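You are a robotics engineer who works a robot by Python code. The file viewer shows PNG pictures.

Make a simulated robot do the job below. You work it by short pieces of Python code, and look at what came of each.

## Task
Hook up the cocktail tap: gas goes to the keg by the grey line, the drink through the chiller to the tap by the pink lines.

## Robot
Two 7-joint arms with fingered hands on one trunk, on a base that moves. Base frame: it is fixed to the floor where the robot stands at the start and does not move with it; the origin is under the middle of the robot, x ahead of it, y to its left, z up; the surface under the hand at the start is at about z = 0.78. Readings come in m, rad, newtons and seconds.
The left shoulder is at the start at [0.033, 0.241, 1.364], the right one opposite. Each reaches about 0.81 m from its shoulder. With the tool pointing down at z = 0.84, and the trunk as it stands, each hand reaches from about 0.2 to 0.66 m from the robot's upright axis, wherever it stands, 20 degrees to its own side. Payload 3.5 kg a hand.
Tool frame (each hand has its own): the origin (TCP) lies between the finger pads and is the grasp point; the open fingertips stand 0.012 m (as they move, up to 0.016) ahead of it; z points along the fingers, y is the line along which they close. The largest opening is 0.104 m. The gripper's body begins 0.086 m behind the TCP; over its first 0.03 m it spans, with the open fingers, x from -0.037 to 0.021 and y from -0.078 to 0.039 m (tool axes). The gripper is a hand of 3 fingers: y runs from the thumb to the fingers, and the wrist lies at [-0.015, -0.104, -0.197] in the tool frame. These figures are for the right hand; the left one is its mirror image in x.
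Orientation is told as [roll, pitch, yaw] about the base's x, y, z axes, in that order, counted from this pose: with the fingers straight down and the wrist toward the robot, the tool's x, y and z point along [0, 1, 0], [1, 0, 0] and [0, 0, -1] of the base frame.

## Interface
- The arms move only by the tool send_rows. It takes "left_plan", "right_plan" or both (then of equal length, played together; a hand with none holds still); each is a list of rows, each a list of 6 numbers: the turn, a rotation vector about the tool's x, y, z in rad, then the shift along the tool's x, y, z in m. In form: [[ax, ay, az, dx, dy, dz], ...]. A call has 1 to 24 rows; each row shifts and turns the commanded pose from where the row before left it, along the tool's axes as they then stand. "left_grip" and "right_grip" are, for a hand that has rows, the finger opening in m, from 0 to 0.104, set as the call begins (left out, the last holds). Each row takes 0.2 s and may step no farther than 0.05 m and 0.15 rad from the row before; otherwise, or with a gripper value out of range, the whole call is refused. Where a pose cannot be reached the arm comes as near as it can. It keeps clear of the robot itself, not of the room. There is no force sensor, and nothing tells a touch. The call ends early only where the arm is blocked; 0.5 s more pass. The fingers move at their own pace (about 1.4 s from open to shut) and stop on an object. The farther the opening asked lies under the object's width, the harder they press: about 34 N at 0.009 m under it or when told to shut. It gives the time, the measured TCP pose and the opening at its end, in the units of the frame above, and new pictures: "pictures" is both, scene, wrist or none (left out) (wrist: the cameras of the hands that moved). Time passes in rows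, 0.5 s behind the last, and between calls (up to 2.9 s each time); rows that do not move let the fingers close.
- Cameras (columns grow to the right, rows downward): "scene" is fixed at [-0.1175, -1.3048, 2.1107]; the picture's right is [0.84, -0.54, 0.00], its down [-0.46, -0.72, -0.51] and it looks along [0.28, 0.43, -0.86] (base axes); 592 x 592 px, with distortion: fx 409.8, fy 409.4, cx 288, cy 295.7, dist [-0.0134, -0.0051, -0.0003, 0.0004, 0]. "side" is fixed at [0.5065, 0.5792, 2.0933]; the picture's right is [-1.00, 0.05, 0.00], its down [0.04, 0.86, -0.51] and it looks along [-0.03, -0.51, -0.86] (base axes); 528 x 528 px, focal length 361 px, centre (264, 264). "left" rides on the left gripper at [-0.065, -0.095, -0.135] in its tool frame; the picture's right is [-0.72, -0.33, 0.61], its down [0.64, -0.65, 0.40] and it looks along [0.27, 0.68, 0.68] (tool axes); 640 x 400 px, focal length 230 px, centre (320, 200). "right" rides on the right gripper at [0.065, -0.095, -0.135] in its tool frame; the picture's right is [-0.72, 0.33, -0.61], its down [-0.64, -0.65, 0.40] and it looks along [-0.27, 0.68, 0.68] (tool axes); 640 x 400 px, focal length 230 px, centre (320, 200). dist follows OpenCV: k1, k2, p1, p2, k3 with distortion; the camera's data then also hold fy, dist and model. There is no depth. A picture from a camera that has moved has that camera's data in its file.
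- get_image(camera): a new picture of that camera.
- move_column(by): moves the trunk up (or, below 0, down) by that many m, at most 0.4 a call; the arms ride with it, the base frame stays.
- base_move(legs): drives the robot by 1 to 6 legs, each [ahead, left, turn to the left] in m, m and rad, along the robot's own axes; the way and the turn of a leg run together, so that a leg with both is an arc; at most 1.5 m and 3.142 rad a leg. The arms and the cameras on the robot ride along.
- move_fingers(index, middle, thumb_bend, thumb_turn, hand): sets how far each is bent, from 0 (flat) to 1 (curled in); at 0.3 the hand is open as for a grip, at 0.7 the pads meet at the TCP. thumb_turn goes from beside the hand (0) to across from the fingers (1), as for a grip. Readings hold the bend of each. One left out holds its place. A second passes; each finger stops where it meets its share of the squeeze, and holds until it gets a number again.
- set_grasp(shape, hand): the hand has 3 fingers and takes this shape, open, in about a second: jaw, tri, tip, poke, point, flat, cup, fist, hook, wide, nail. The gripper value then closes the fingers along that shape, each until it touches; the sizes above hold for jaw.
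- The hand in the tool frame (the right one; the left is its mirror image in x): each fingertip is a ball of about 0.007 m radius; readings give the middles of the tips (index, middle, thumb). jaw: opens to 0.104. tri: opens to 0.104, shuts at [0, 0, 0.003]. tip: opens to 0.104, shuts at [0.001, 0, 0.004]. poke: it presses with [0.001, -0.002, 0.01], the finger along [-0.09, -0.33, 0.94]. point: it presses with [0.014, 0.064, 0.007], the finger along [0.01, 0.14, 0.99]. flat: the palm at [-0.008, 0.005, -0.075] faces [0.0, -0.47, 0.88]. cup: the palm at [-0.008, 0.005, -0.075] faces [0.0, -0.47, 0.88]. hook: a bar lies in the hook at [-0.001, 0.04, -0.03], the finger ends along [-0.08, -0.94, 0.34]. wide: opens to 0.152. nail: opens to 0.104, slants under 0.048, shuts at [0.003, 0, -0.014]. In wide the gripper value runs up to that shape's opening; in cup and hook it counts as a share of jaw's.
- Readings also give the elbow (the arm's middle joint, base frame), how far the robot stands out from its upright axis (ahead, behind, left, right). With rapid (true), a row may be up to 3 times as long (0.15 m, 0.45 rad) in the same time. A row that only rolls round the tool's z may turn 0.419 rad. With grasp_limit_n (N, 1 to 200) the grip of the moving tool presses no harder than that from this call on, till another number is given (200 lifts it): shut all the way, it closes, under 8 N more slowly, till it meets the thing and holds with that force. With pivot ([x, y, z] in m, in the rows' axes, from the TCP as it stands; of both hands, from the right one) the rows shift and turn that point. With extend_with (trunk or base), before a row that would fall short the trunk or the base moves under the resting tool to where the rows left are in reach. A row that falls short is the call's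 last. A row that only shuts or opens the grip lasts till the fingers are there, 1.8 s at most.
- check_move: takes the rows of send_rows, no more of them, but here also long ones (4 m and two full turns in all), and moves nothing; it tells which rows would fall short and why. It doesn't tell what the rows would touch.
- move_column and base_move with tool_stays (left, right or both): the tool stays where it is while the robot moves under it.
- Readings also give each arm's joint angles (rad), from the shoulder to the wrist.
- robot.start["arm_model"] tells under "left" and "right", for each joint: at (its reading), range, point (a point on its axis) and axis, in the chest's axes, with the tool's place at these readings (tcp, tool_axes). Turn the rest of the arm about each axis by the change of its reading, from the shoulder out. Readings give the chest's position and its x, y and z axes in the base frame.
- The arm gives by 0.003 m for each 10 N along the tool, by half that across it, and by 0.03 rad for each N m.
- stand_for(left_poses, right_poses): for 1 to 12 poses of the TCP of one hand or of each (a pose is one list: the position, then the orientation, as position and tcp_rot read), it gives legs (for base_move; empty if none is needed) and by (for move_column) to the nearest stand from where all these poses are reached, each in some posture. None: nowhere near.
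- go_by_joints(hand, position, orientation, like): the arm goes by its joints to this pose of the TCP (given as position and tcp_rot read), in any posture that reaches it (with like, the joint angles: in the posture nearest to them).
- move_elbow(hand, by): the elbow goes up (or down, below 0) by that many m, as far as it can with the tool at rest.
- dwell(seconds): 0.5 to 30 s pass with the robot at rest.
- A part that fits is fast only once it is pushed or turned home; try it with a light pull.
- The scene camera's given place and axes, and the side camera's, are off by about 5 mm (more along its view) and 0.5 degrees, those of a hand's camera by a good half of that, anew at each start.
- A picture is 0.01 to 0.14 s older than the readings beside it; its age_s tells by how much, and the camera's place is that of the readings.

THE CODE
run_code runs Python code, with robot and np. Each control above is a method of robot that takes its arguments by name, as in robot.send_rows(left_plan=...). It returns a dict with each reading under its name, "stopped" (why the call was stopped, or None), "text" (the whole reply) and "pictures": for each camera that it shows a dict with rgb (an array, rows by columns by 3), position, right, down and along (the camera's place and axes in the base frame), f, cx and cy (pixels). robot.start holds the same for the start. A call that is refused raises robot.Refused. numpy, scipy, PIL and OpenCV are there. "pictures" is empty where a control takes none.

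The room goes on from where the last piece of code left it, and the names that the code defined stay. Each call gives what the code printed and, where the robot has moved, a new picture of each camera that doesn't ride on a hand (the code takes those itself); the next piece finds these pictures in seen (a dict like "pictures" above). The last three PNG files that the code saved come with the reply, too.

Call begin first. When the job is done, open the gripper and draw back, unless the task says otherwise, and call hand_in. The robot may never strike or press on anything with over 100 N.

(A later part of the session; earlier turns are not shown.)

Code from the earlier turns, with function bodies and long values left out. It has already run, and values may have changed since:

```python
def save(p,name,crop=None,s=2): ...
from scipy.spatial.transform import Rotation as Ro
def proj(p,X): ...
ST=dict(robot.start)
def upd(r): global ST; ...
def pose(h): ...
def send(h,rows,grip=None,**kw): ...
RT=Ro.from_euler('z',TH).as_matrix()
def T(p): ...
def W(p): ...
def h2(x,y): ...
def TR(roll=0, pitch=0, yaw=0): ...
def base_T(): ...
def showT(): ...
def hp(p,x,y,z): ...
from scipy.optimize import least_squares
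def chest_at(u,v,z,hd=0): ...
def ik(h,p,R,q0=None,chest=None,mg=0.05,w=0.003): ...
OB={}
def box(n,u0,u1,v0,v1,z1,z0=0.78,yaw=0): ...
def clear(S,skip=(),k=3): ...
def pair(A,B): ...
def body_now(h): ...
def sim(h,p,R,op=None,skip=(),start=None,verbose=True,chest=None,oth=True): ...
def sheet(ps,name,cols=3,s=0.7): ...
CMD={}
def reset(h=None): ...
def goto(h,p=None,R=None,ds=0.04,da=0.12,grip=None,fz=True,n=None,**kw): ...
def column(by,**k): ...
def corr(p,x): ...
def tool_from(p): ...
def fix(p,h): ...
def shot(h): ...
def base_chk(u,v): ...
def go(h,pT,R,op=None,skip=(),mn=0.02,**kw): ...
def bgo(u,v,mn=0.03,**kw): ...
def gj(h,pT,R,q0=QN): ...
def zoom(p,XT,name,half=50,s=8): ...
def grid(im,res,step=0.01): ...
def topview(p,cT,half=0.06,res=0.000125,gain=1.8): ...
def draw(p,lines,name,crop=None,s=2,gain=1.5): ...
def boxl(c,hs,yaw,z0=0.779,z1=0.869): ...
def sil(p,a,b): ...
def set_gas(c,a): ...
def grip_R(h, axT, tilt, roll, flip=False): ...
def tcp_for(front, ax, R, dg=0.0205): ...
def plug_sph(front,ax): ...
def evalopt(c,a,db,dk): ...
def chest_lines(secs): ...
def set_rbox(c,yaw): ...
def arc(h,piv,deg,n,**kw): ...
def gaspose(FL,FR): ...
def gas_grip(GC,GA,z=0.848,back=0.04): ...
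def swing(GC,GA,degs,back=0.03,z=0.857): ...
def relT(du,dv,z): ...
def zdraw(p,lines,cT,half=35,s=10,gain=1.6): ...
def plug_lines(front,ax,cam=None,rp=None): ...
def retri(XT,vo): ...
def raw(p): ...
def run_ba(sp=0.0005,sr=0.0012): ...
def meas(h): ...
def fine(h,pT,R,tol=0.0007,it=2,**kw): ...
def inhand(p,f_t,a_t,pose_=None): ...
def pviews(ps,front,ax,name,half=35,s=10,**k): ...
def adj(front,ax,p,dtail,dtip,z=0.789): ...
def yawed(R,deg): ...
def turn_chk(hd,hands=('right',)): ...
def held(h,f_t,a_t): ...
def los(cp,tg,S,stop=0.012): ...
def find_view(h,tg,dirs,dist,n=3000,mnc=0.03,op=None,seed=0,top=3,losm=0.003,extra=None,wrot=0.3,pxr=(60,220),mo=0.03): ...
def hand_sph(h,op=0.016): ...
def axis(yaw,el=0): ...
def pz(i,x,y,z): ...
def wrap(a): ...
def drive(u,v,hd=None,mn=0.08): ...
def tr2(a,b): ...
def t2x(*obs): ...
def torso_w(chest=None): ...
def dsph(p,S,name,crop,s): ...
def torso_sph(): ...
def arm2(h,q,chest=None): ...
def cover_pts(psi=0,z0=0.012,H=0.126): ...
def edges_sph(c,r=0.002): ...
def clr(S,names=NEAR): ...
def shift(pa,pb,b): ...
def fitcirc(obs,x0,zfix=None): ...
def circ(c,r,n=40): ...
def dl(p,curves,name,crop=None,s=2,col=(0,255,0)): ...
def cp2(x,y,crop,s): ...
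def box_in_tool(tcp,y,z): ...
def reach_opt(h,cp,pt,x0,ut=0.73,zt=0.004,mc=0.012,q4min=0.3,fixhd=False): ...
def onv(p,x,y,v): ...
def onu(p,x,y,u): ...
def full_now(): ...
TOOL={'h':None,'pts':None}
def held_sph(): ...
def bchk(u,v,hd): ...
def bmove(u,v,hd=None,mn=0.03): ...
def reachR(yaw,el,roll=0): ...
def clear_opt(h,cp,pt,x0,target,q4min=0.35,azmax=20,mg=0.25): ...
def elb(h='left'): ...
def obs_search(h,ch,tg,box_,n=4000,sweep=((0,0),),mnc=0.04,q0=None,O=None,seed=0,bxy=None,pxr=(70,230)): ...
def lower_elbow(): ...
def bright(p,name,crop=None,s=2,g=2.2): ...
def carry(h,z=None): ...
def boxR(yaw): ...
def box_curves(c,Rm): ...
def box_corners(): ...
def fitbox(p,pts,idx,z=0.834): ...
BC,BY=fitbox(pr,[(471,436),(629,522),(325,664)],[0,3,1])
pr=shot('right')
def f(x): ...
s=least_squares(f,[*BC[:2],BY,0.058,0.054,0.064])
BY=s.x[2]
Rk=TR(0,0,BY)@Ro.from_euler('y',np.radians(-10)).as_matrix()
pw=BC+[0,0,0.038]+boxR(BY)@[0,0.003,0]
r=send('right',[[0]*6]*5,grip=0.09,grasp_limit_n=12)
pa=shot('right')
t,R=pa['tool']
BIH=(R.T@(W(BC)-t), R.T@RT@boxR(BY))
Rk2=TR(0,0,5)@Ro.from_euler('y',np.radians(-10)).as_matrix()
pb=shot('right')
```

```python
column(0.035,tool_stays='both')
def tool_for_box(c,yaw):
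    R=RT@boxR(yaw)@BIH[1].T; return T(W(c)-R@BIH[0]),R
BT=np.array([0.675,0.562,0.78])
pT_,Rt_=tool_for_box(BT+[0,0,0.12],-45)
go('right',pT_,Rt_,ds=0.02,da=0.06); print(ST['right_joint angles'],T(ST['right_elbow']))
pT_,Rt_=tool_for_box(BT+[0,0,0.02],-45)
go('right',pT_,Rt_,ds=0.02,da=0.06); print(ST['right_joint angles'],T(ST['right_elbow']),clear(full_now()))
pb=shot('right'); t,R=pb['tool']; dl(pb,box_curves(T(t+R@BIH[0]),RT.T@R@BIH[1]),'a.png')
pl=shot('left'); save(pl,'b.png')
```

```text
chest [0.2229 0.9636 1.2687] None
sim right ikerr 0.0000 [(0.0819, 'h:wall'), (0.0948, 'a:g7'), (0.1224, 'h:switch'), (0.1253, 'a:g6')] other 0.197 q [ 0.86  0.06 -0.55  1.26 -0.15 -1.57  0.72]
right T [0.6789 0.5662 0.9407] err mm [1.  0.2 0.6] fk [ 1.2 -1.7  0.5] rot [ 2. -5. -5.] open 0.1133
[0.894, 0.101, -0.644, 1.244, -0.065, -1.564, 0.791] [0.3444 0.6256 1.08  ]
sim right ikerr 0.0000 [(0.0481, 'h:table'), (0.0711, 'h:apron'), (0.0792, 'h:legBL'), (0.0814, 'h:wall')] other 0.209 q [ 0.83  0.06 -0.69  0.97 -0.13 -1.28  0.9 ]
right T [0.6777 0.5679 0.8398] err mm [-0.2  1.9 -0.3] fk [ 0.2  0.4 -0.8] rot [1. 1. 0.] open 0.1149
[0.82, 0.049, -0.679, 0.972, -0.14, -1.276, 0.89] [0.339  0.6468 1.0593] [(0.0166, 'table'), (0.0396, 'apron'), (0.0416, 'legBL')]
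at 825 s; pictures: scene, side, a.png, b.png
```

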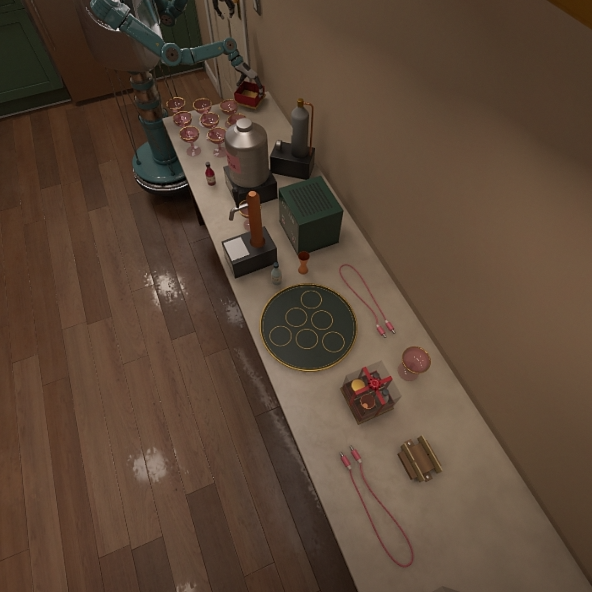

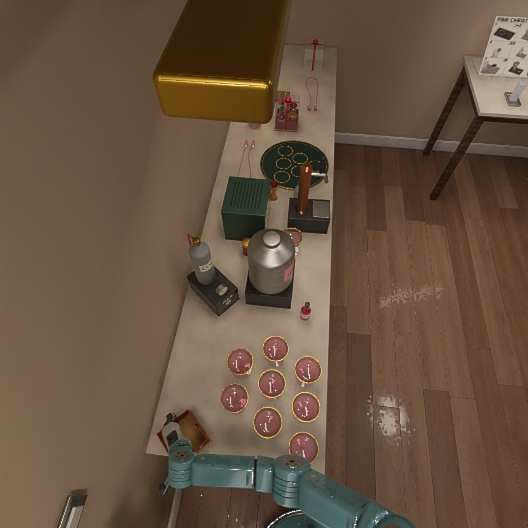

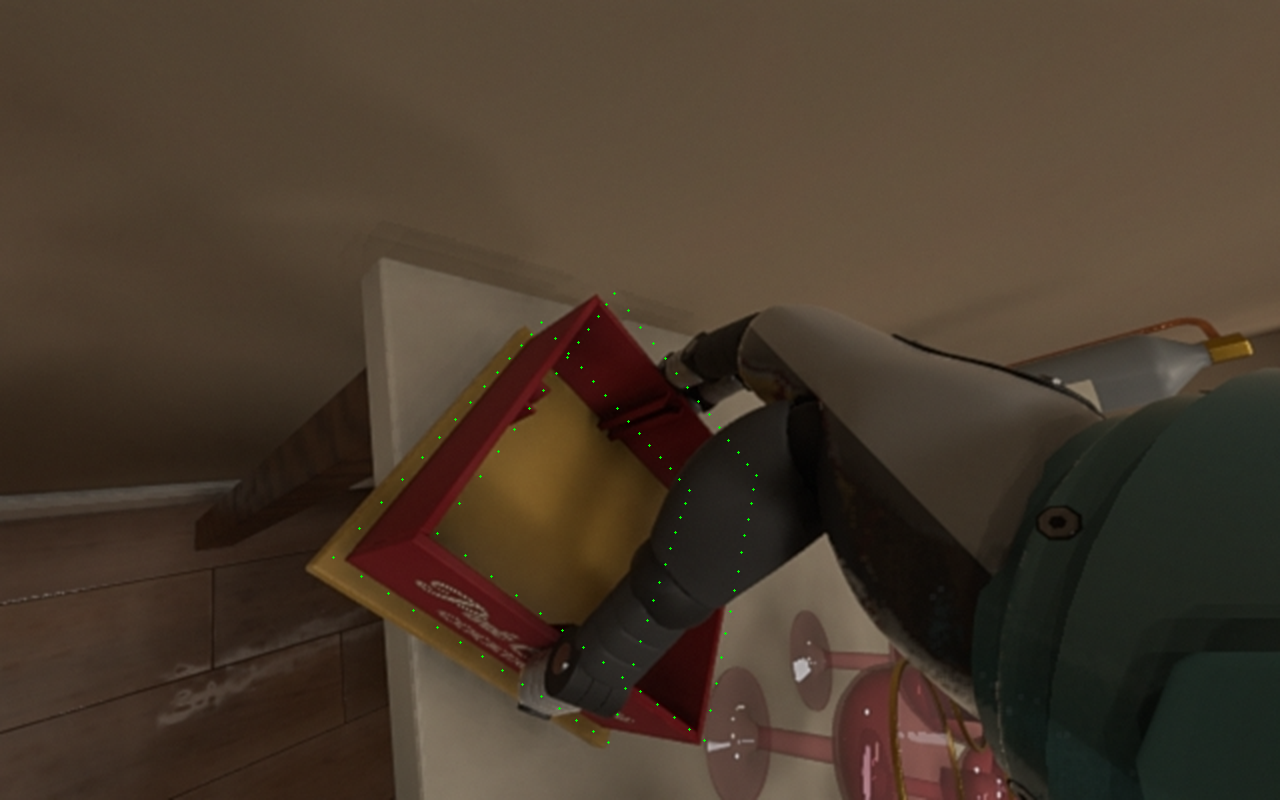

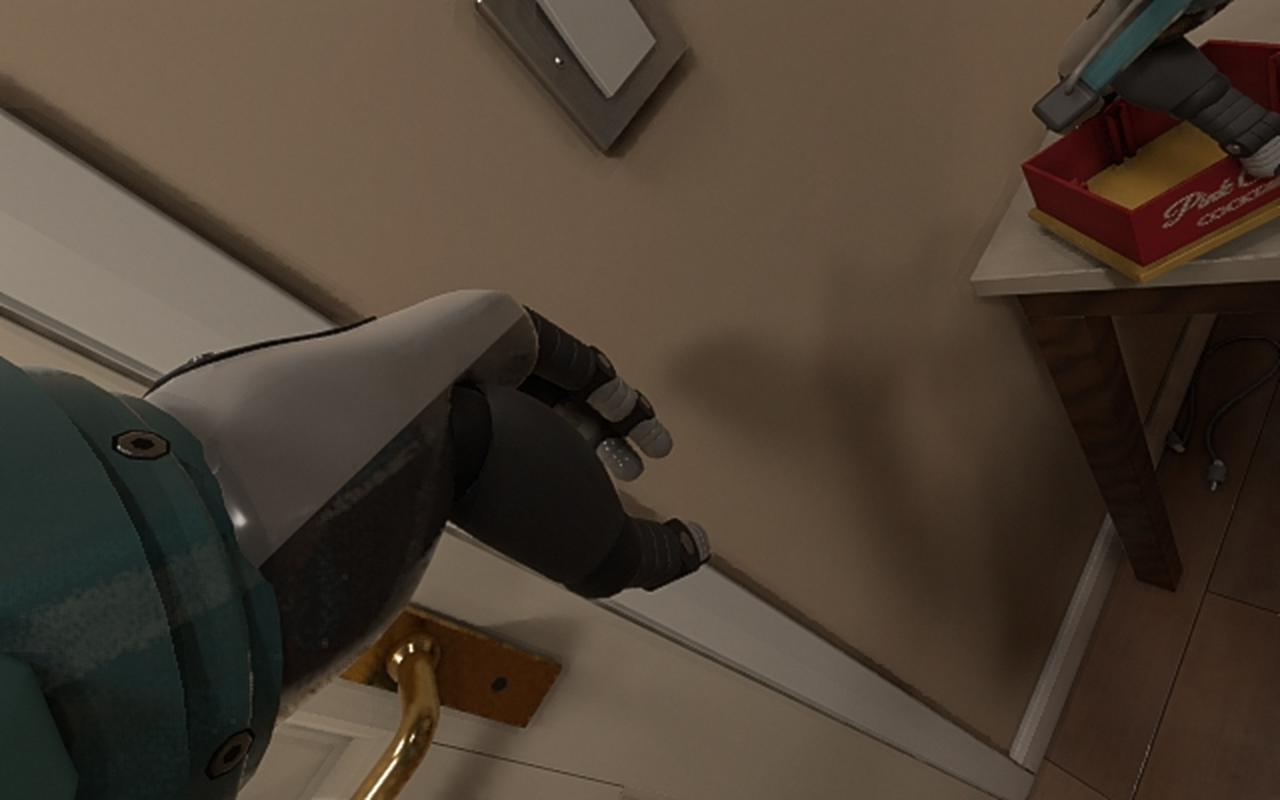

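```python
print(onu(pl,412,660,0.82),onu(pl,425,715,0.775),onu(pl,370,795,0.775))
hb=onu(pl,412,660,0.82); box('dhandle',0.755,0.83,hb[1]-0.03,hb[1]+0.15,hb[2]+0.03,hb[2]-0.03)
pT_,Rt_=tool_for_box(BT+[0,0,0.004],-45); goto('right',W(pT_),Rt_,ds=0.005)
pT_,Rt_=tool_for_box(BT+[0,0,-0.001],-45); goto('right',W(pT_),Rt_,ds=0.002,fz=False)
send('right',[[0]*6]*3,grip=0.14); TOOL['pts']=None; reset()
goto('right',CMD['right'][0]+[0,0,0.05],ds=0.02)
goto('right',CMD['right'][0]+W([-0.03,0.04,0.05]),ds=0.03)
robot.dwell(seconds=0.5)
pr=shot('right'); pl=shot('left'); save(pr,'a.png'); save(pl,'b.png',(490,0,640,160),6)
```

```text
[0.82   1.1026 1.0172] [0.775  1.0994 1.0166] [0.775  1.1367 1.0173]
right T [0.6779 0.5649 0.8238] err mm [-0.  -1.1 -0.3] fk [-0.  -1.8  0.2] rot [1. 1. 0.] open 0.1149
right T [0.6775 0.5645 0.8223] err mm [-0.3 -1.4  3.2] fk [-0.5 -2.7  3. ] rot [-5. -6.  0.] open 0.1149
right T [0.6773 0.5654 0.8686] err mm [ 0.4  0.1 -1.7] fk [-0.6 -0.9 -0.8] rot [-1. -1.  0.] open 0.1403
right T [0.6465 0.6055 0.9204] err mm [-0.6  0.1  0.9] fk [-0.6 -1.3  1.4] rot [-0. -0. -0.] open 0.1403
at 832 s; pictures: scene, side, a.png, b.png
```

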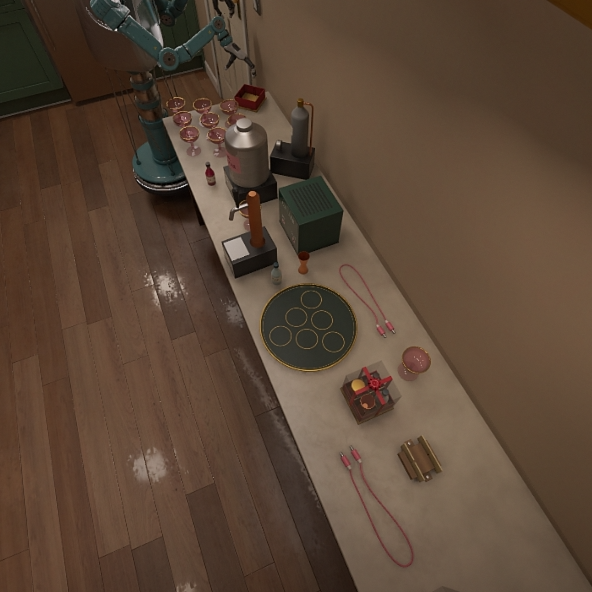

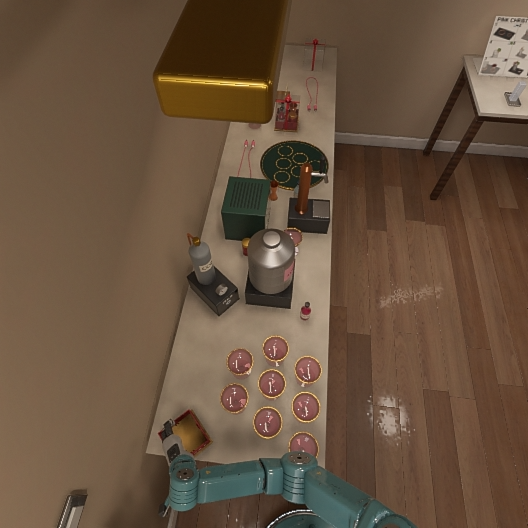

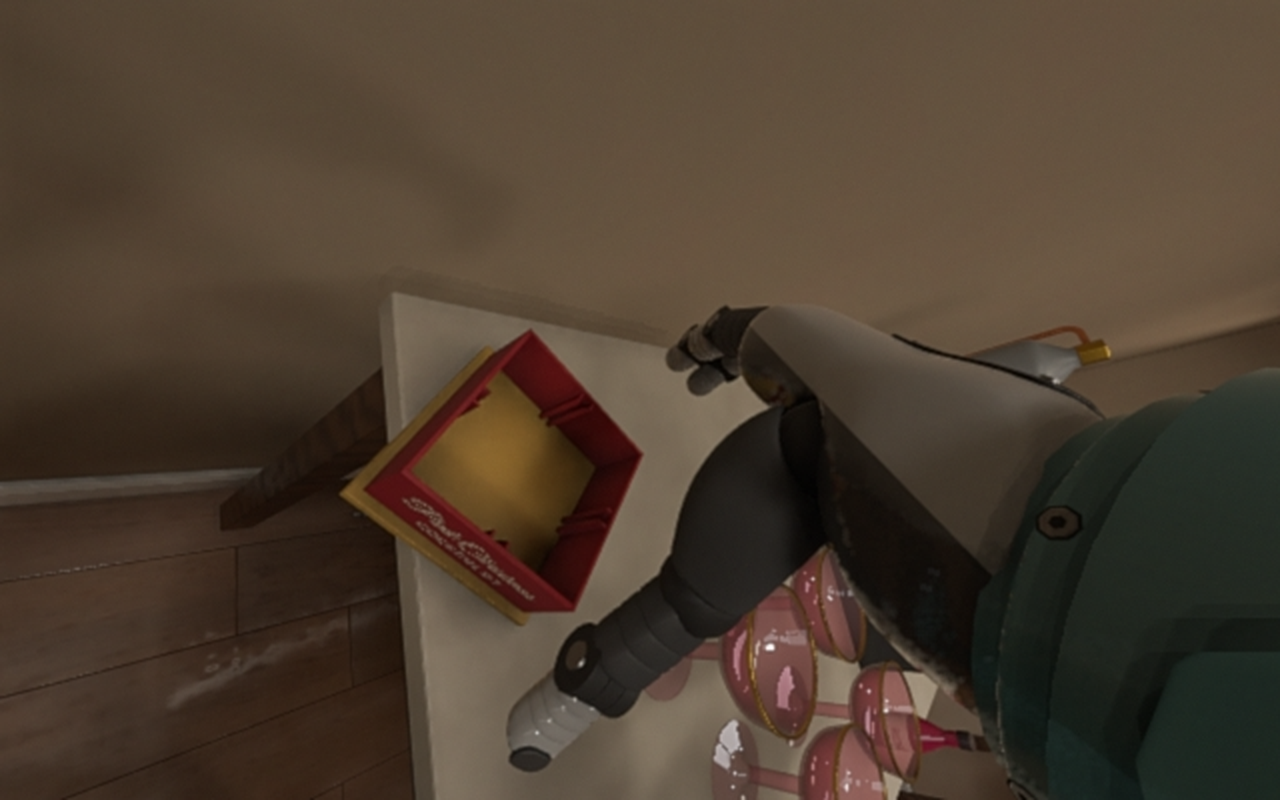

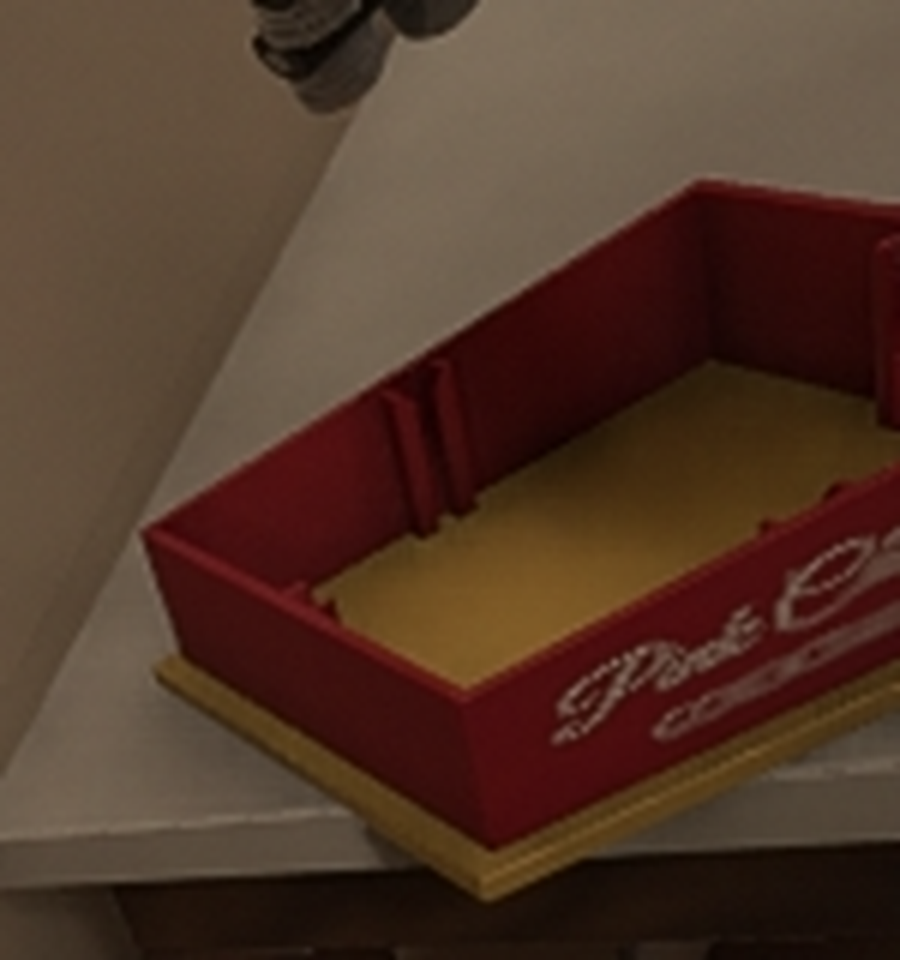

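```python
def cl(x,y): return cp2(x,y,(490,0),6)
def f(x):
    c=np.array([x[0],x[1],0.78]); Rm=boxR(x[2]); w,hh,wp,tp=x[3:7]; r=[]
    for p,P_,(a,b) in [(pr,[w,w,hh],(531,330)),(pr,[-w,w,hh],(402,471)),(pr,[w,-w,hh],(643,455)),(pr,[-w,-w,hh],(574,610)),(pr,[-wp,wp,tp],(341,495)),(pr,[-wp,-wp,tp],(526,622)),(pr,[wp,wp,tp],(489,348)),(pr,[-w,w,tp],(365,489)),
        (pl,[w,w,hh],cl(141,532)),(pl,[-w,w,hh],cl(466,701)),(pl,[w,-w,hh],cl(700,179)),(pl,[-w,w,tp],cl(493,851)),(pl,[-wp,wp,tp],cl(484,884)),(pl,[-wp,wp,0],cl(487,902)),(pl,[wp,wp,tp],cl(152,669))]:
        r+=list(proj(p,W(c+Rm@P_))-h2(a,b))
    return r
s=least_squares(f,[*BT[:2],-45,0.058,0.054,0.064,0.005]); print(s.x.round(4),s.fun.round(1))
BC=np.array([*s.x[:2],0.78]); BY=s.x[2]; BW,BH,BP,BTk=s.x[3:7]
def box_corners():
    return np.array([[sx*w,sy*w,z] for z,w in ((BH,BW),(0.0,BP)) for sx,sy in ((1,1),(-1,1),(-1,-1),(1,-1))])
print((box_corners()@boxR(BY).T+BC).round(4))
print(hp(pr,393,294,0.78),hp(pr,428,790,0.78))
```

```text
[  0.6767   0.5657 -44.9004   0.0587   0.0512   0.0651   0.0024] [-0.8 -0.4  0.1  0.1 -0.6 -1.1 -0.3 -0.5  0.9 -1.7 -0.9  1.8 -1.2 -1.9 -1.1  0.3  0.7 -0.6  0.1 -0.4  0.5 -0.3  1.   0.2  0.3 -0.3  0.1 -2.2 -0.
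 -0.7]
[[0.7597 0.5659 0.8312]
 [0.6765 0.6488 0.8312]
 [0.5937 0.5656 0.8312]
 [0.6768 0.4827 0.8312]
 [0.7687 0.5659 0.78  ]
 [0.6765 0.6578 0.78  ]
 [0.5846 0.5656 0.78  ]
 [0.6768 0.4737 0.78  ]]
[0.7946 0.6244 0.78  ] [0.5295 0.6283 0.78  ]
at 832 s; pictures: none, as the robot has not moved
```

```python
OBSB=[(pr,'w,w,hh',(531,330)),(pr,'-w,w,hh',(402,471)),(pr,'w,-w,hh',(643,455)),(pr,'-w,-w,hh',(574,610)),(pr,'-wp,wp,tp',(341,495)),(pr,'-wp,-wp,tp',(526,622)),(pr,'wp,wp,tp',(489,348)),(pr,'-w,w,tp',(365,489)),
        (pl,'w,w,hh',cl(141,532)),(pl,'-w,w,hh',cl(466,701)),(pl,'w,-w,hh',cl(700,179)),(pl,'-w,w,tp',cl(493,851)),(pl,'-wp,wp,tp',cl(484,884)),(pl,'-wp,wp,0',cl(487,902)),(pl,'wp,wp,tp',cl(152,669))]
def f(x):
    c=np.array([x[0],x[1],0.78]); Rm=boxR(x[2]); w,hh,wp,tp=x[3:7]; r=[]
    for p,e,(a,b) in OBSB:
        d=x[7:10] if p is pr else x[10:13]
        r+=list(proj(p,W(c+d+Rm@np.array(eval(e))))-h2(a,b))
    return np.r_[r,x[7:13]/0.004]
s=least_squares(f,[*BT[:2],-45,0.058,0.054,0.064,0.005,0,0,0,0,0,0]); print(s.x.round(4),s.fun.round(1))
```

```text
[  0.6758   0.5691 -44.9347   0.058    0.0547   0.064    0.0063  -0.0001  -0.0015  -0.0007   0.0001   0.0015  -0.0004] [-0.4 -0.   0.6  0.5 -0.3 -0.7  0.1 -0.1  1.8 -1.3 -0.7  1.8 -0.9 -1.2 -0.7  0.7  0.4 -0.3 -0.5 -0.  -0.   0.2  0.5  0.6 -0.1 -0.2  0.  -0.2  0.
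 -0.4 -0.  -0.4 -0.2  0.   0.4 -0.1]
at 832 s; pictures: none, as the robot has not moved
```

```python
BC=np.array([0.6760,0.568,0.78]); BY=-45.0; BW,BH,BP=0.058,0.0545,0.064
box('rbox',BC[0]-0.062,BC[0]+0.062,BC[1]-0.062,BC[1]+0.062,0.835,yaw=BY)
goto('right',CMD['right'][0]+[0,0,0.05],ds=0.03)
upd(robot.set_grasp(shape='jaw',hand='right')); reset()
go('right',relT(0.47,-0.2,1.02),TR(0,-15,-20),op=0.016)
yv=np.array([0,0,-1.]); zv=np.array([0,-1.,0]); RL=RT@np.array([np.cross(yv,zv),yv,zv]).T; print(RL.T@RT)
pG=np.array([BC[0]+0.001,0.643+0.0035,0.78+0.048-0.002])
print('tcp',pG)
for (u,v,hd,z) in [(0.36,1.22,-90,1.25),(0.36,1.25,-90,1.15),(0.32,1.2,-80,1.2),(0.36,1.22,-95,1.2)]:
    ch=chest_at(u,v,z,hd)
    for q0 in ([0.3,0.1,0.2,1.4,-0.1,0.3,-2.6],[0.3,0.1,0.2,1.4,-2.5,-0.3,-0.3],[0.3,0.1,0.2,1.4,-1.3,0.3,-1.5]):
        q,e=ik('left',W(pG),RL,q0,ch,mg=0.2); A=arm2('left',q,ch); print((u,v,hd,z),q.round(2),round(e,4),clear(A)[:2],round(pair(A[12:],torso_w(ch)[:-2]),3))
```

```text
right T [0.6473 0.6064 0.9718] err mm [0.4 1.  2. ] fk [1.8 1.3 1.3] rot [0. 0. 0.] open 0.1403
sim right ikerr 0.0000 [(0.0902, 'a:g7'), (0.1112, 'a:g5'), (0.1278, 'a:g6'), (0.1371, 'h:rbox')] other 0.185 q [ 0.4   0.6  -0.42  2.31  0.26 -1.48  0.62]
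right T [0.5369 0.5922 1.0174] err mm [-0.8  0.5 -2.6] fk [-0.3  2.2 -2.8] rot [-1. -4. -1.] open 0.0173
[[-1.  0.  0.]
 [ 0.  0. -1.]
 [ 0. -1.  0.]]
tcp [0.677  0.6465 0.826 ]
(0.36, 1.22, -90, 1.25) [ 0.15  0.38 -0.22  1.56  0.11 -0.63 -2.8 ] 0.0001 [(-0.0034, 'dhandle'), (0.0558, 'dframe')] 0.138
(0.36, 1.22, -90, 1.25) [ 0.2  -0.15  0.45  1.5  -2.66  0.72 -0.79] 0.0225 [(0.0963, 'wall'), (0.1132, 'rbox')] 0.031
(0.36, 1.22, -90, 1.25) [ 0.2  -0.16  0.47  1.5  -2.66  0.73 -0.8 ] 0.0225 [(0.0966, 'wall'), (0.1132, 'rbox')] 0.029
(0.36, 1.25, -90, 1.15) [ 0.28  0.45 -0.17  1.86  0.2  -0.97 -2.8 ] 0.0001 [(0.0191, 'dhandle'), (0.0349, 'dframe')] 0.159
(0.36, 1.25, -90, 1.15) [ 0.31  0.63 -0.21  1.83 -2.66  0.91  0.31] 0.0331 [(-0.0203, 'dhandle'), (-0.012, 'dframe')] 0.204
(0.36, 1.25, -90, 1.15) [ 0.41  0.76 -0.52  1.86  0.18 -0.9  -2.37] 0.0002 [(-0.0484, 'dhandle'), (-0.0297, 'dframe')] 0.207
(0.32, 1.2, -80, 1.2) [ 0.32  0.49 -0.41  1.66  0.25 -0.75 -2.8 ] 0.0001 [(0.009, 'dhandle'), (0.0489, 'dframe')] 0.162
(0.32, 1.2, -80, 1.2) [ 0.26  0.28 -0.1   1.62 -2.66  0.79 -0.17] 0.0213 [(0.0639, 'dhandle'), (0.0804, 'dframe')] 0.125
(0.32, 1.2, -80, 1.2) [ 0.25  0.27 -0.09  1.62 -2.66  0.79 -0.19] 0.0213 [(0.0668, 'dhandle'), (0.0817, 'dframe')] 0.123
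(0.36, 1.22, -95, 1.2) [ 0.03  0.44 -0.05  1.84  0.15 -0.8  -2.79] 0.0001 [(0.0054, 'dhandle'), (0.044, 'dframe')] 0.152
(0.36, 1.22, -95, 1.2) [ 0.09 -0.03  0.43  1.8  -2.66  0.88 -0.54] 0.0274 [(0.0867, 'wall'), (0.1047, 'dframe')] 0.06
(0.36, 1.22, -95, 1.2) [ 0.1  -0.04  0.44  1.8  -2.66  0.89 -0.55] 0.0274 [(0.0869, 'wall'), (0.1058, 'dframe')] 0.058
at 835 s; pictures: scene, side
```

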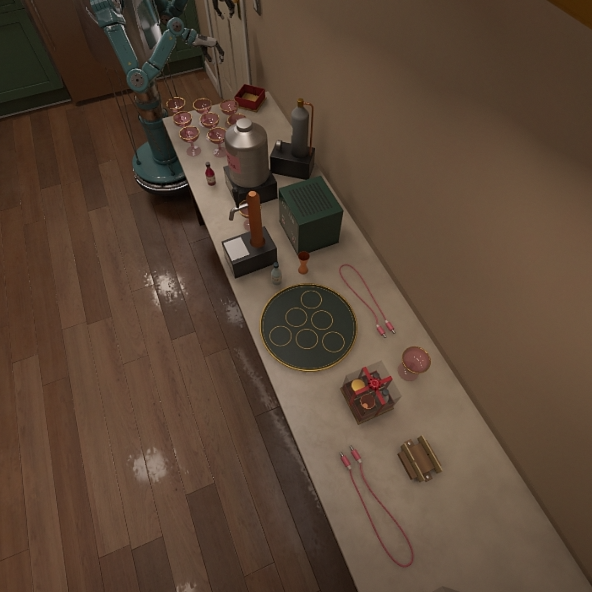

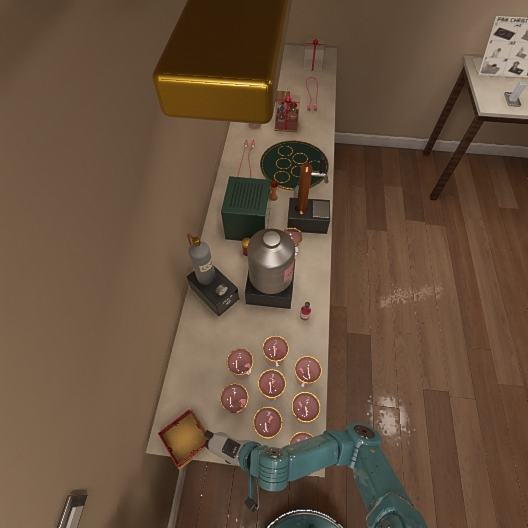

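```python
out=[]
for u in (0.12,0.2,0.28):
  for v in (1.1,1.2,1.3):
    for hd in (-90,-70,-50):
      for z in (1.15,1.27):
        ch=chest_at(u,v,z,hd)
        for q0 in ([0.3,0.4,-0.3,1.4,0.1,-0.6,-2.5],[0.6,0.0,0.5,1.2,-0.1,-0.6,2.5]):
            q,e=ik('left',W(pG),RL,q0,ch,mg=0.35)
            if e>0.001: continue
            A=arm2('left',q,ch); out.append((clear(A,skip=('rbox','table','apron','legBL'))[0],(u,v,hd,z),q.round(2),round(pair(A[12:],torso_w(ch)[:-2]),3)))
out.sort(key=lambda x:-x[0][0])
for o in out[:25]: print(o)
```

```text
((0.1156, 'wall'), (0.12, 1.2, -50, 1.15), array([ 1.18, -0.05, -0.23,  0.39,  0.9 , -0.68,  2.17]), 0.178)
((0.1155, 'wall'), (0.12, 1.2, -50, 1.15), array([ 1.4 ,  0.09, -1.78,  0.38, -0.62,  0.4 , -1.05]), 0.214)
((0.1152, 'wall'), (0.2, 1.3, -90, 1.27), array([ 0.72,  0.21,  0.72,  0.62,  0.62, -0.62,  1.94]), 0.176)
((0.1151, 'wall'), (0.12, 1.1, -90, 1.27), array([ 0.17,  0.18,  0.94,  1.3 ,  0.88, -1.04,  1.92]), 0.146)
((0.1151, 'wall'), (0.12, 1.1, -70, 1.27), array([ 0.5 ,  0.07,  0.63,  1.02,  0.7 , -0.96,  1.85]), 0.126)
((0.1151, 'wall'), (0.12, 1.2, -90, 1.27), array([ 0.47,  0.27,  0.86,  0.93,  0.76, -0.89,  1.88]), 0.175)
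((0.1151, 'wall'), (0.12, 1.3, -90, 1.15), array([ 0.74,  0.31,  0.72,  1.1 ,  0.53, -1.07,  2.23]), 0.217)
((0.1151, 'wall'), (0.2, 1.1, -50, 1.27), array([ 0.62, -0.05, -0.12,  0.8 ,  0.81, -0.66,  2.1 ]), 0.092)
((0.1151, 'wall'), (0.2, 1.2, -90, 1.27), array([ 0.3 ,  0.11,  0.67,  1.25,  0.69, -0.83,  2.15]), 0.123)
((0.1151, 'wall'), (0.2, 1.2, -70, 1.27), array([ 0.67, -0.05,  0.51,  0.78,  0.55, -0.7 ,  1.96]), 0.114)
((0.1151, 'wall'), (0.28, 1.3, -90, 1.27), array([ 0.56,  0.05,  0.53,  0.93,  0.46, -0.61,  2.28]), 0.123)
((0.115, 'wall'), (0.12, 1.1, -90, 1.15), array([ 0.16,  0.21,  0.96,  1.79,  0.85, -1.33,  2.28]), 0.155)
((0.115, 'wall'), (0.12, 1.1, -70, 1.15), array([ 0.46,  0.09,  0.52,  1.61,  0.64, -1.29,  2.27]), 0.131)
((0.115, 'wall'), (0.12, 1.1, -50, 1.15), array([ 0.73, -0.05,  0.11,  1.22,  0.58, -1.12,  2.26]), 0.131)
((0.115, 'wall'), (0.12, 1.2, -90, 1.15), array([ 0.42,  0.26,  0.81,  1.52,  0.68, -1.24,  2.29]), 0.178)
((0.115, 'wall'), (0.12, 1.2, -70, 1.15), array([ 0.75,  0.04,  0.49,  1.22,  0.47, -1.13,  2.22]), 0.161)
((0.115, 'wall'), (0.2, 1.1, -90, 1.15), array([ 0.03,  0.06,  0.81,  2.04,  0.76, -1.26,  2.44]), 0.106)
((0.115, 'wall'), (0.2, 1.1, -90, 1.27), array([ 0.01,  0.04,  0.74,  1.57,  0.83, -0.92,  2.13]), 0.094)
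((0.115, 'wall'), (0.2, 1.1, -70, 1.15), array([ 0.31, -0.03,  0.39,  1.85,  0.53, -1.26,  2.41]), 0.075)
((0.115, 'wall'), (0.2, 1.1, -70, 1.27), array([ 0.3 , -0.04,  0.43,  1.31,  0.65, -0.9 ,  2.08]), 0.073)
((0.115, 'wall'), (0.2, 1.1, -50, 1.15), array([ 0.55, -0.05, -0.11,  1.49,  0.51, -1.09,  2.51]), 0.087)
((0.115, 'wall'), (0.2, 1.2, -90, 1.15), array([ 0.32,  0.1 ,  0.69,  1.77,  0.56, -1.22,  2.45]), 0.124)
((0.115, 'wall'), (0.2, 1.2, -70, 1.15), array([ 0.58, -0.05,  0.3 ,  1.48,  0.4 , -1.12,  2.43]), 0.11)
((0.115, 'wall'), (0.2, 1.2, -50, 1.15), array([ 0.91, -0.05, -0.39,  0.94,  0.62, -0.78,  2.63]), 0.143)
((0.115, 'wall'), (0.2, 1.3, -90, 1.15), array([ 0.63,  0.13,  0.62,  1.38,  0.42, -1.09,  2.41]), 0.165)
at 835 s; pictures: none, as the robot has not moved
```

```python
bmove(0.0,1.25)
bmove(0.0,1.45,-90)
bmove(0.05,1.45,-90)
(u0,v0),h0=base_T(); off=np.array([u0-0.15,v0-1.18,0])
gj('left',pG+[0,0.06,0]+off,RL,np.array([0.35,0.2,0.8,1.2,0.74,-0.88,2.0]))
upd(robot.move_fingers(index=0.33,middle=0.33,thumb_bend=0.48,thumb_turn=1.0,hand='left'))
upd(robot.move_fingers(index=0.33,middle=0.33,thumb_bend=0.48,thumb_turn=1.0,hand='left')); print(ST['left_bend'],ST['left_fingertips'])
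ST['left_opening']=0.104
bmove(0.15,1.30)
bmove(0.15,1.18,mn=0.02)
robot.dwell(seconds=0.5)
pl=shot('left'); pr=shot('right'); dl(pl,box_curves(BC,boxR(BY)),'a.png'); save(pr,'b.png'); showT()
```

```text
bchk [(0.056, 'dframe'), (0.0699, 'dhandle'), (0.0732, 'wall')]
base [-0.0015  1.2606] -24.6
bchk [(0.2013, 'dhandle'), (0.2189, 'g7'), (0.268, 'table')]
bchk [(0.2179, 'g7'), (0.2739, 'table'), (0.3059, 'apron')]
base [0.0047 1.4443] -90.9
bchk [(0.3712, 'g7'), (0.3987, 'table'), (0.4031, 'dhandle')]
bchk [(0.3583, 'dhandle'), (0.3719, 'g7'), (0.4003, 'table')]
base [0.0456 1.4519] -90.0
gj left [ 0.19  0.13  0.85  1.33  0.83 -0.98  1.99] 0.0000
joint path (0.1048, 'dhandle')
code157:5: UserWarning: Gimbal lock detected. Setting third angle to zero since it is not possible to uniquely determine all angles.
  gj('left',pG+[0,0.06,0]+off,RL,np.array([0.35,0.2,0.8,1.2,0.74,-0.88,2.0]))
None
[0.42, 0.33, 0.46, 1.0] [[-0.0054, 0.0432, 0.0051], [0.0111, 0.0554, 0.0037], [-0.0004, -0.0365, 0.0032]]
bchk [(0.0359, 'dframe'), (0.0551, 'wall'), (0.0676, 'dhandle')]
base [0.1528 1.2991] -89.8
bchk [(0.0347, 'dframe'), (0.0422, 'rbox'), (0.0543, 'wall')]
base [0.1477 1.1827] -89.4
left T [0.6746 0.7102 0.8253] rpy [ 100.4   89.8 -169.6] open 0.0765 q [0.188, 0.131, 0.86, 1.337, 0.827, -0.988, 1.986] elb [0.4477 1.0857 0.9797]
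right T [-0.0531  0.7118  1.0166] rpy [ -0.1 -15.  -85. ] open 0.0142 q [0.387, 0.592, -0.415, 2.316, 0.246, -1.478, 0.62] elb [-0.2513  1.0317  1.0314]
base (array([0.1477, 1.1827]), -1.5610000000000002) chest [0.1486 1.1538 1.2711] t 854.0
at 855 s; pictures: scene, side, a.png, b.png
```

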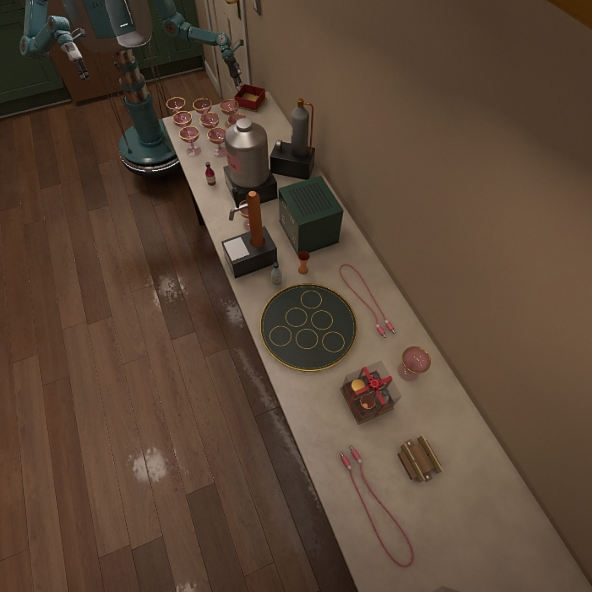

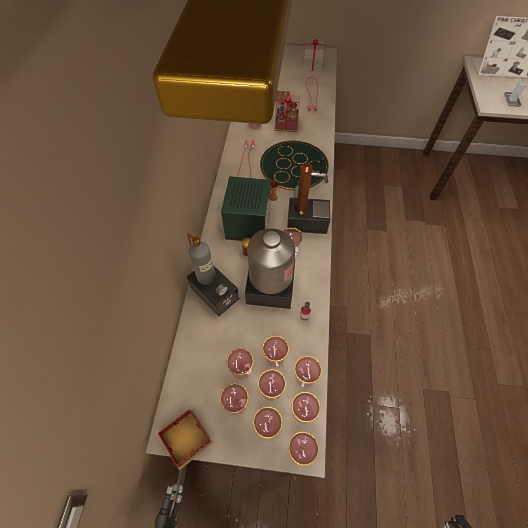

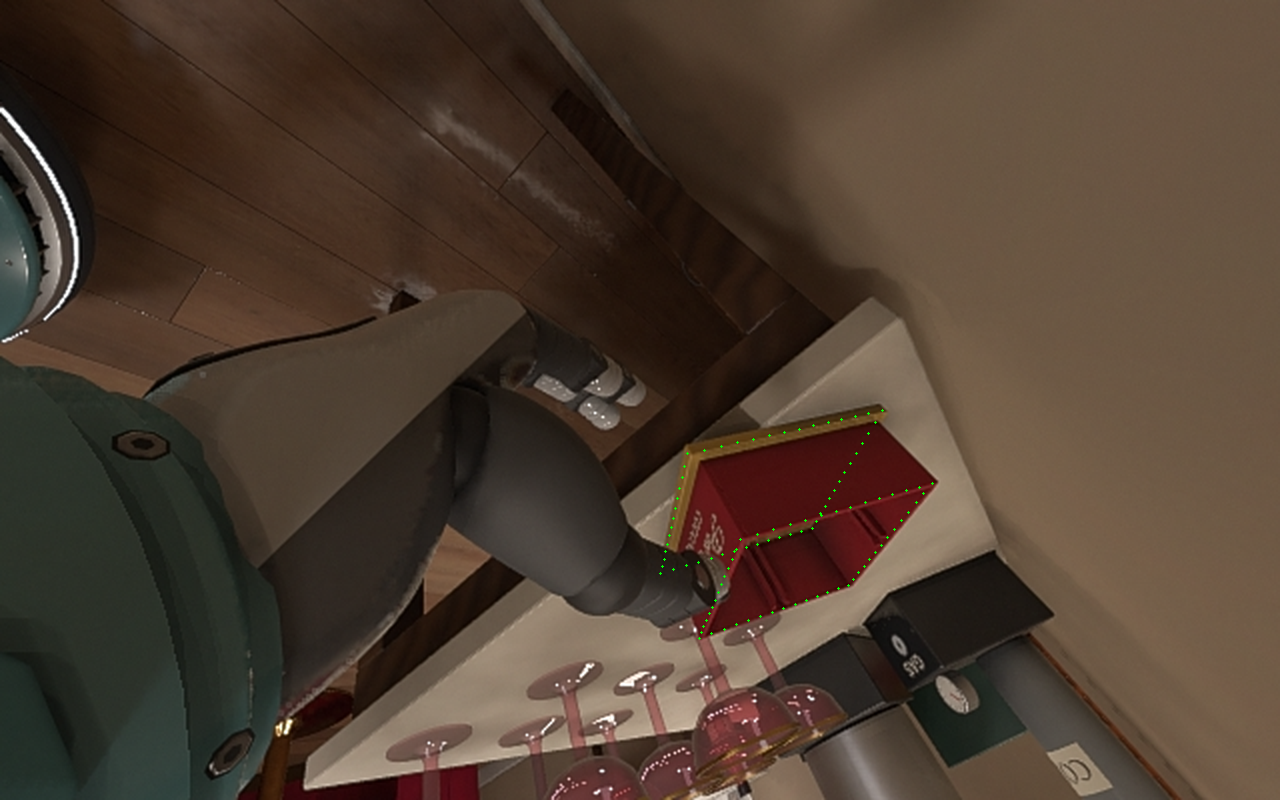

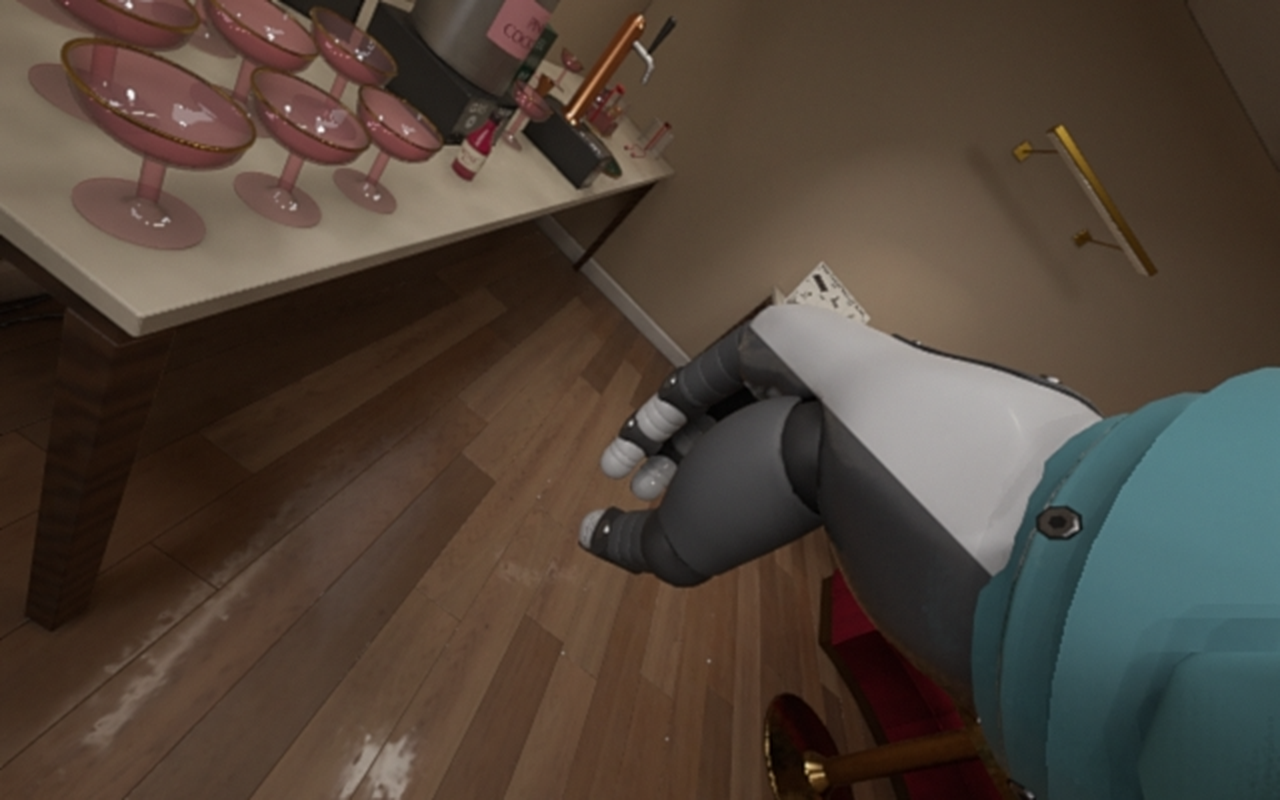

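```python
send('left',[[0]*6]*3,grip=0.098,grasp_limit_n=26); send('left',[[0]*6]*2)
print(ST['left_bend'],ST['left_fingertips'])
upd(robot.move_fingers(index=0.33,middle=0.33,thumb_bend=0.48,thumb_turn=1.0,hand='left')); print(ST['left_bend'],ST['left_fingertips'])
reset()
fine('left',pG+[0,0.03,-0.002],RL,it=2)
pl=shot('left'); dl(pl,box_curves(BC,boxR(BY)),'a.png',(250,150,490,350),5)
print(ST['left_joint angles'],ST['left_fingertips'])
```

```text
[0.32, 0.32, 0.33, 0.98] [[-0.0067, 0.0565, 0.0038], [0.0115, 0.0553, 0.0039], [0.0001, -0.057, 0.0023]]
[0.33, 0.33, 0.46, 0.99] [[-0.0061, 0.055, 0.004], [0.0106, 0.0552, 0.0039], [-0.0004, -0.0376, 0.0034]]
left T [0.6808 0.6751 0.8239] err mm [ 3.8 -1.4 -0.1] fk [ 1.9 -1.   0.1] rot [-4.  6. -2.] open 0.0772
  fine err [-2.7  1.5 -0.2] [ 3. -4.  1.]
left T [0.6759 0.6763 0.8235] err mm [-1.1 -0.2 -0.5] fk [-1.2 -0.   0.2] rot [ 4. -6.  1.] open 0.0772
  fine err [ 1.2  0.6 -0.1] [-3.  5. -1.]
left T [0.6761 0.6762 0.8237] err mm [-0.9 -0.3 -0.3] fk [-0.8 -0.4  0.7] rot [ 2. -3. -2.] open 0.0772
[0.281, 0.162, 0.826, 1.218, 0.784, -0.937, 1.981] [[-0.0061, 0.055, 0.004], [0.0106, 0.0552, 0.0039], [-0.0004, -0.0376, 0.0034]]
at 860 s; pictures: scene, side, a.png
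```

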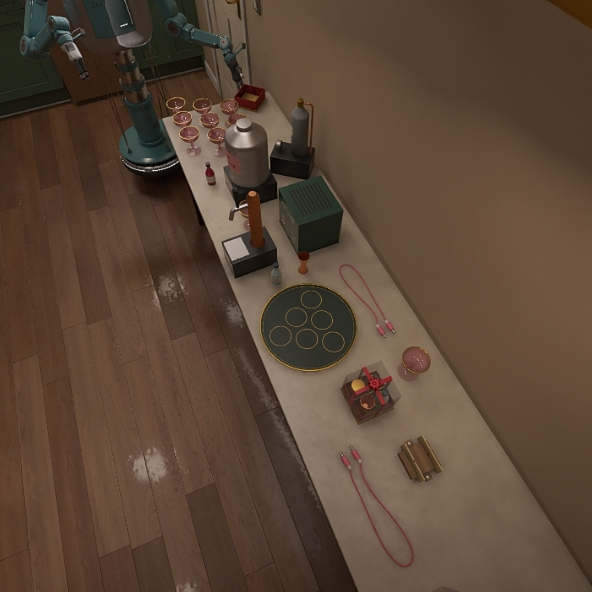

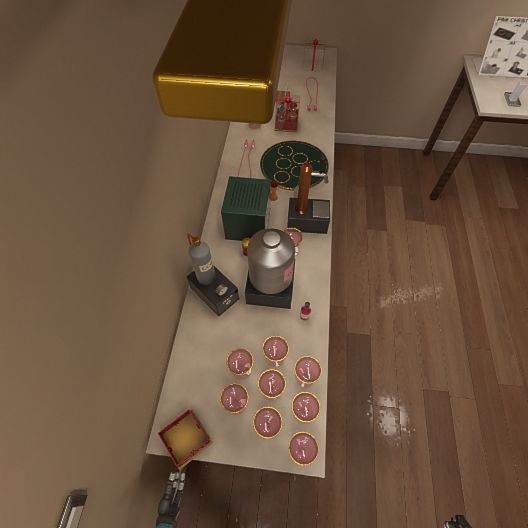

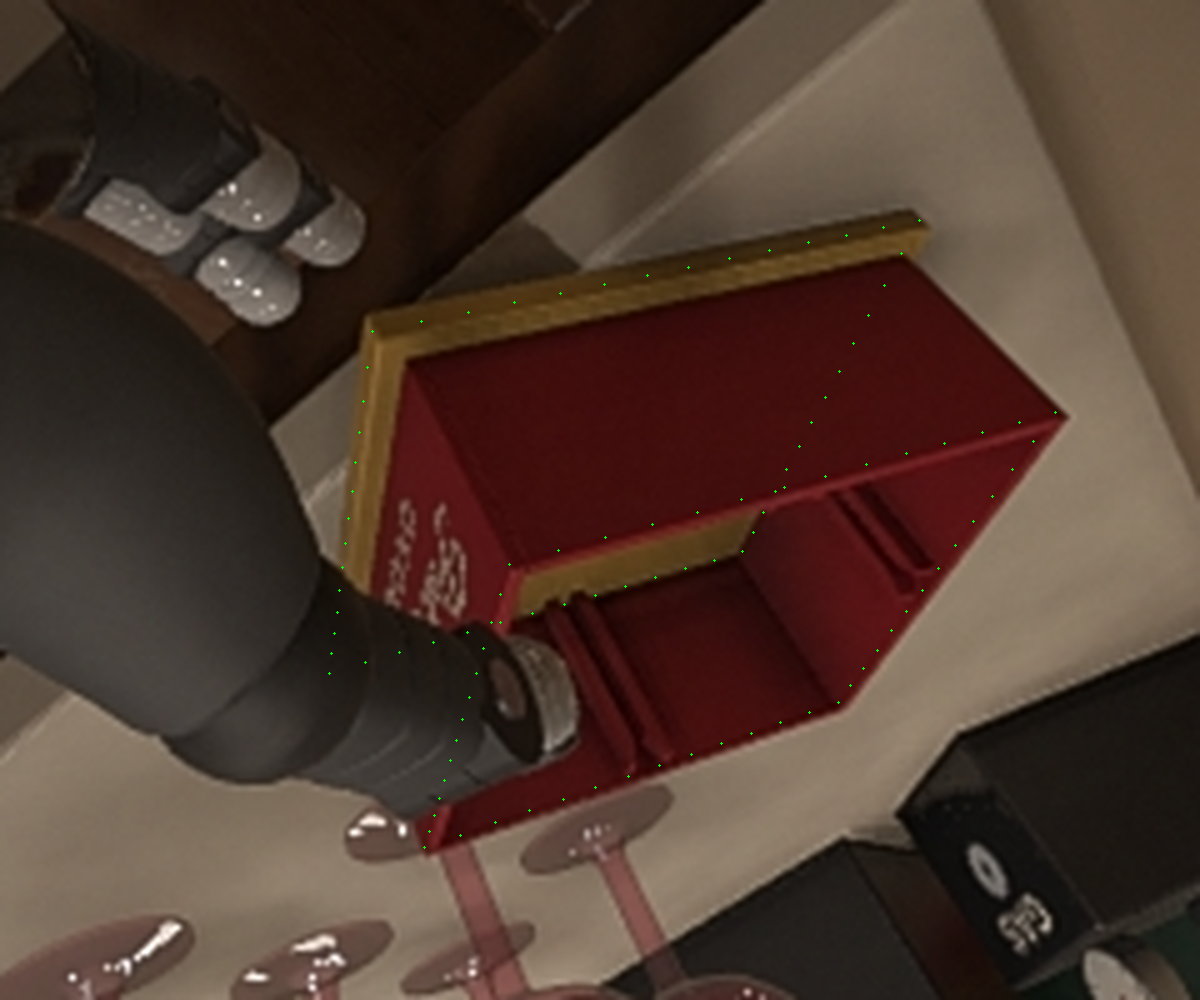

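```python
goto('left',W([0.6772,0.6455,0.824]),RL,ds=0.008)
goto('left',W([0.6772,0.6455,0.8275]),RL,ds=0.002)
p1=shot('left')
upd(robot.move_fingers(thumb_bend=0.64,hand='left')); print(ST['left_bend'],ST['left_fingertips'])
p2=shot('left')
upd(robot.move_fingers(thumb_bend=0.80,hand='left')); print(ST['left_bend'],ST['left_fingertips'])
upd(robot.dwell(seconds=0.5)); print(ST['left_bend'],ST['left_fingertips'],T(pose('left')[0]))
p3=shot('left')
dl(p1,box_curves(BC,boxR(BY)),'a.png',(250,150,490,350),4); dl(p3,box_curves(BC,boxR(BY)),'b.png',(250,150,490,350),4)
```

```text
left T [0.6753 0.6452 0.8254] err mm [-1.9 -0.3  1.4] fk [-1.8 -0.3  1.8] rot [ 2. -3.  1.] open 0.0774
left T [0.6766 0.646  0.8279] err mm [-0.6  0.5  0.4] fk [-0.8  0.7  0.1] rot [-6.  0.  1.] open 0.0764
[0.31, 0.33, 0.62, 1.0] [[-0.0073, 0.0558, 0.0036], [0.0106, 0.0552, 0.0039], [0.0, -0.0157, 0.0022]]
[0.3, 0.33, 0.69, 1.0] [[-0.006, 0.0589, 0.0015], [0.0098, 0.0561, 0.0029], [0.0002, -0.0106, 0.0023]]
[0.3, 0.32, 0.69, 1.0] [[-0.006, 0.0589, 0.0015], [0.0112, 0.0566, 0.0044], [-0.0004, -0.0088, 0.0015]] [0.6757 0.6468 0.8314]
at 865 s; pictures: scene, side, a.png, b.png
```

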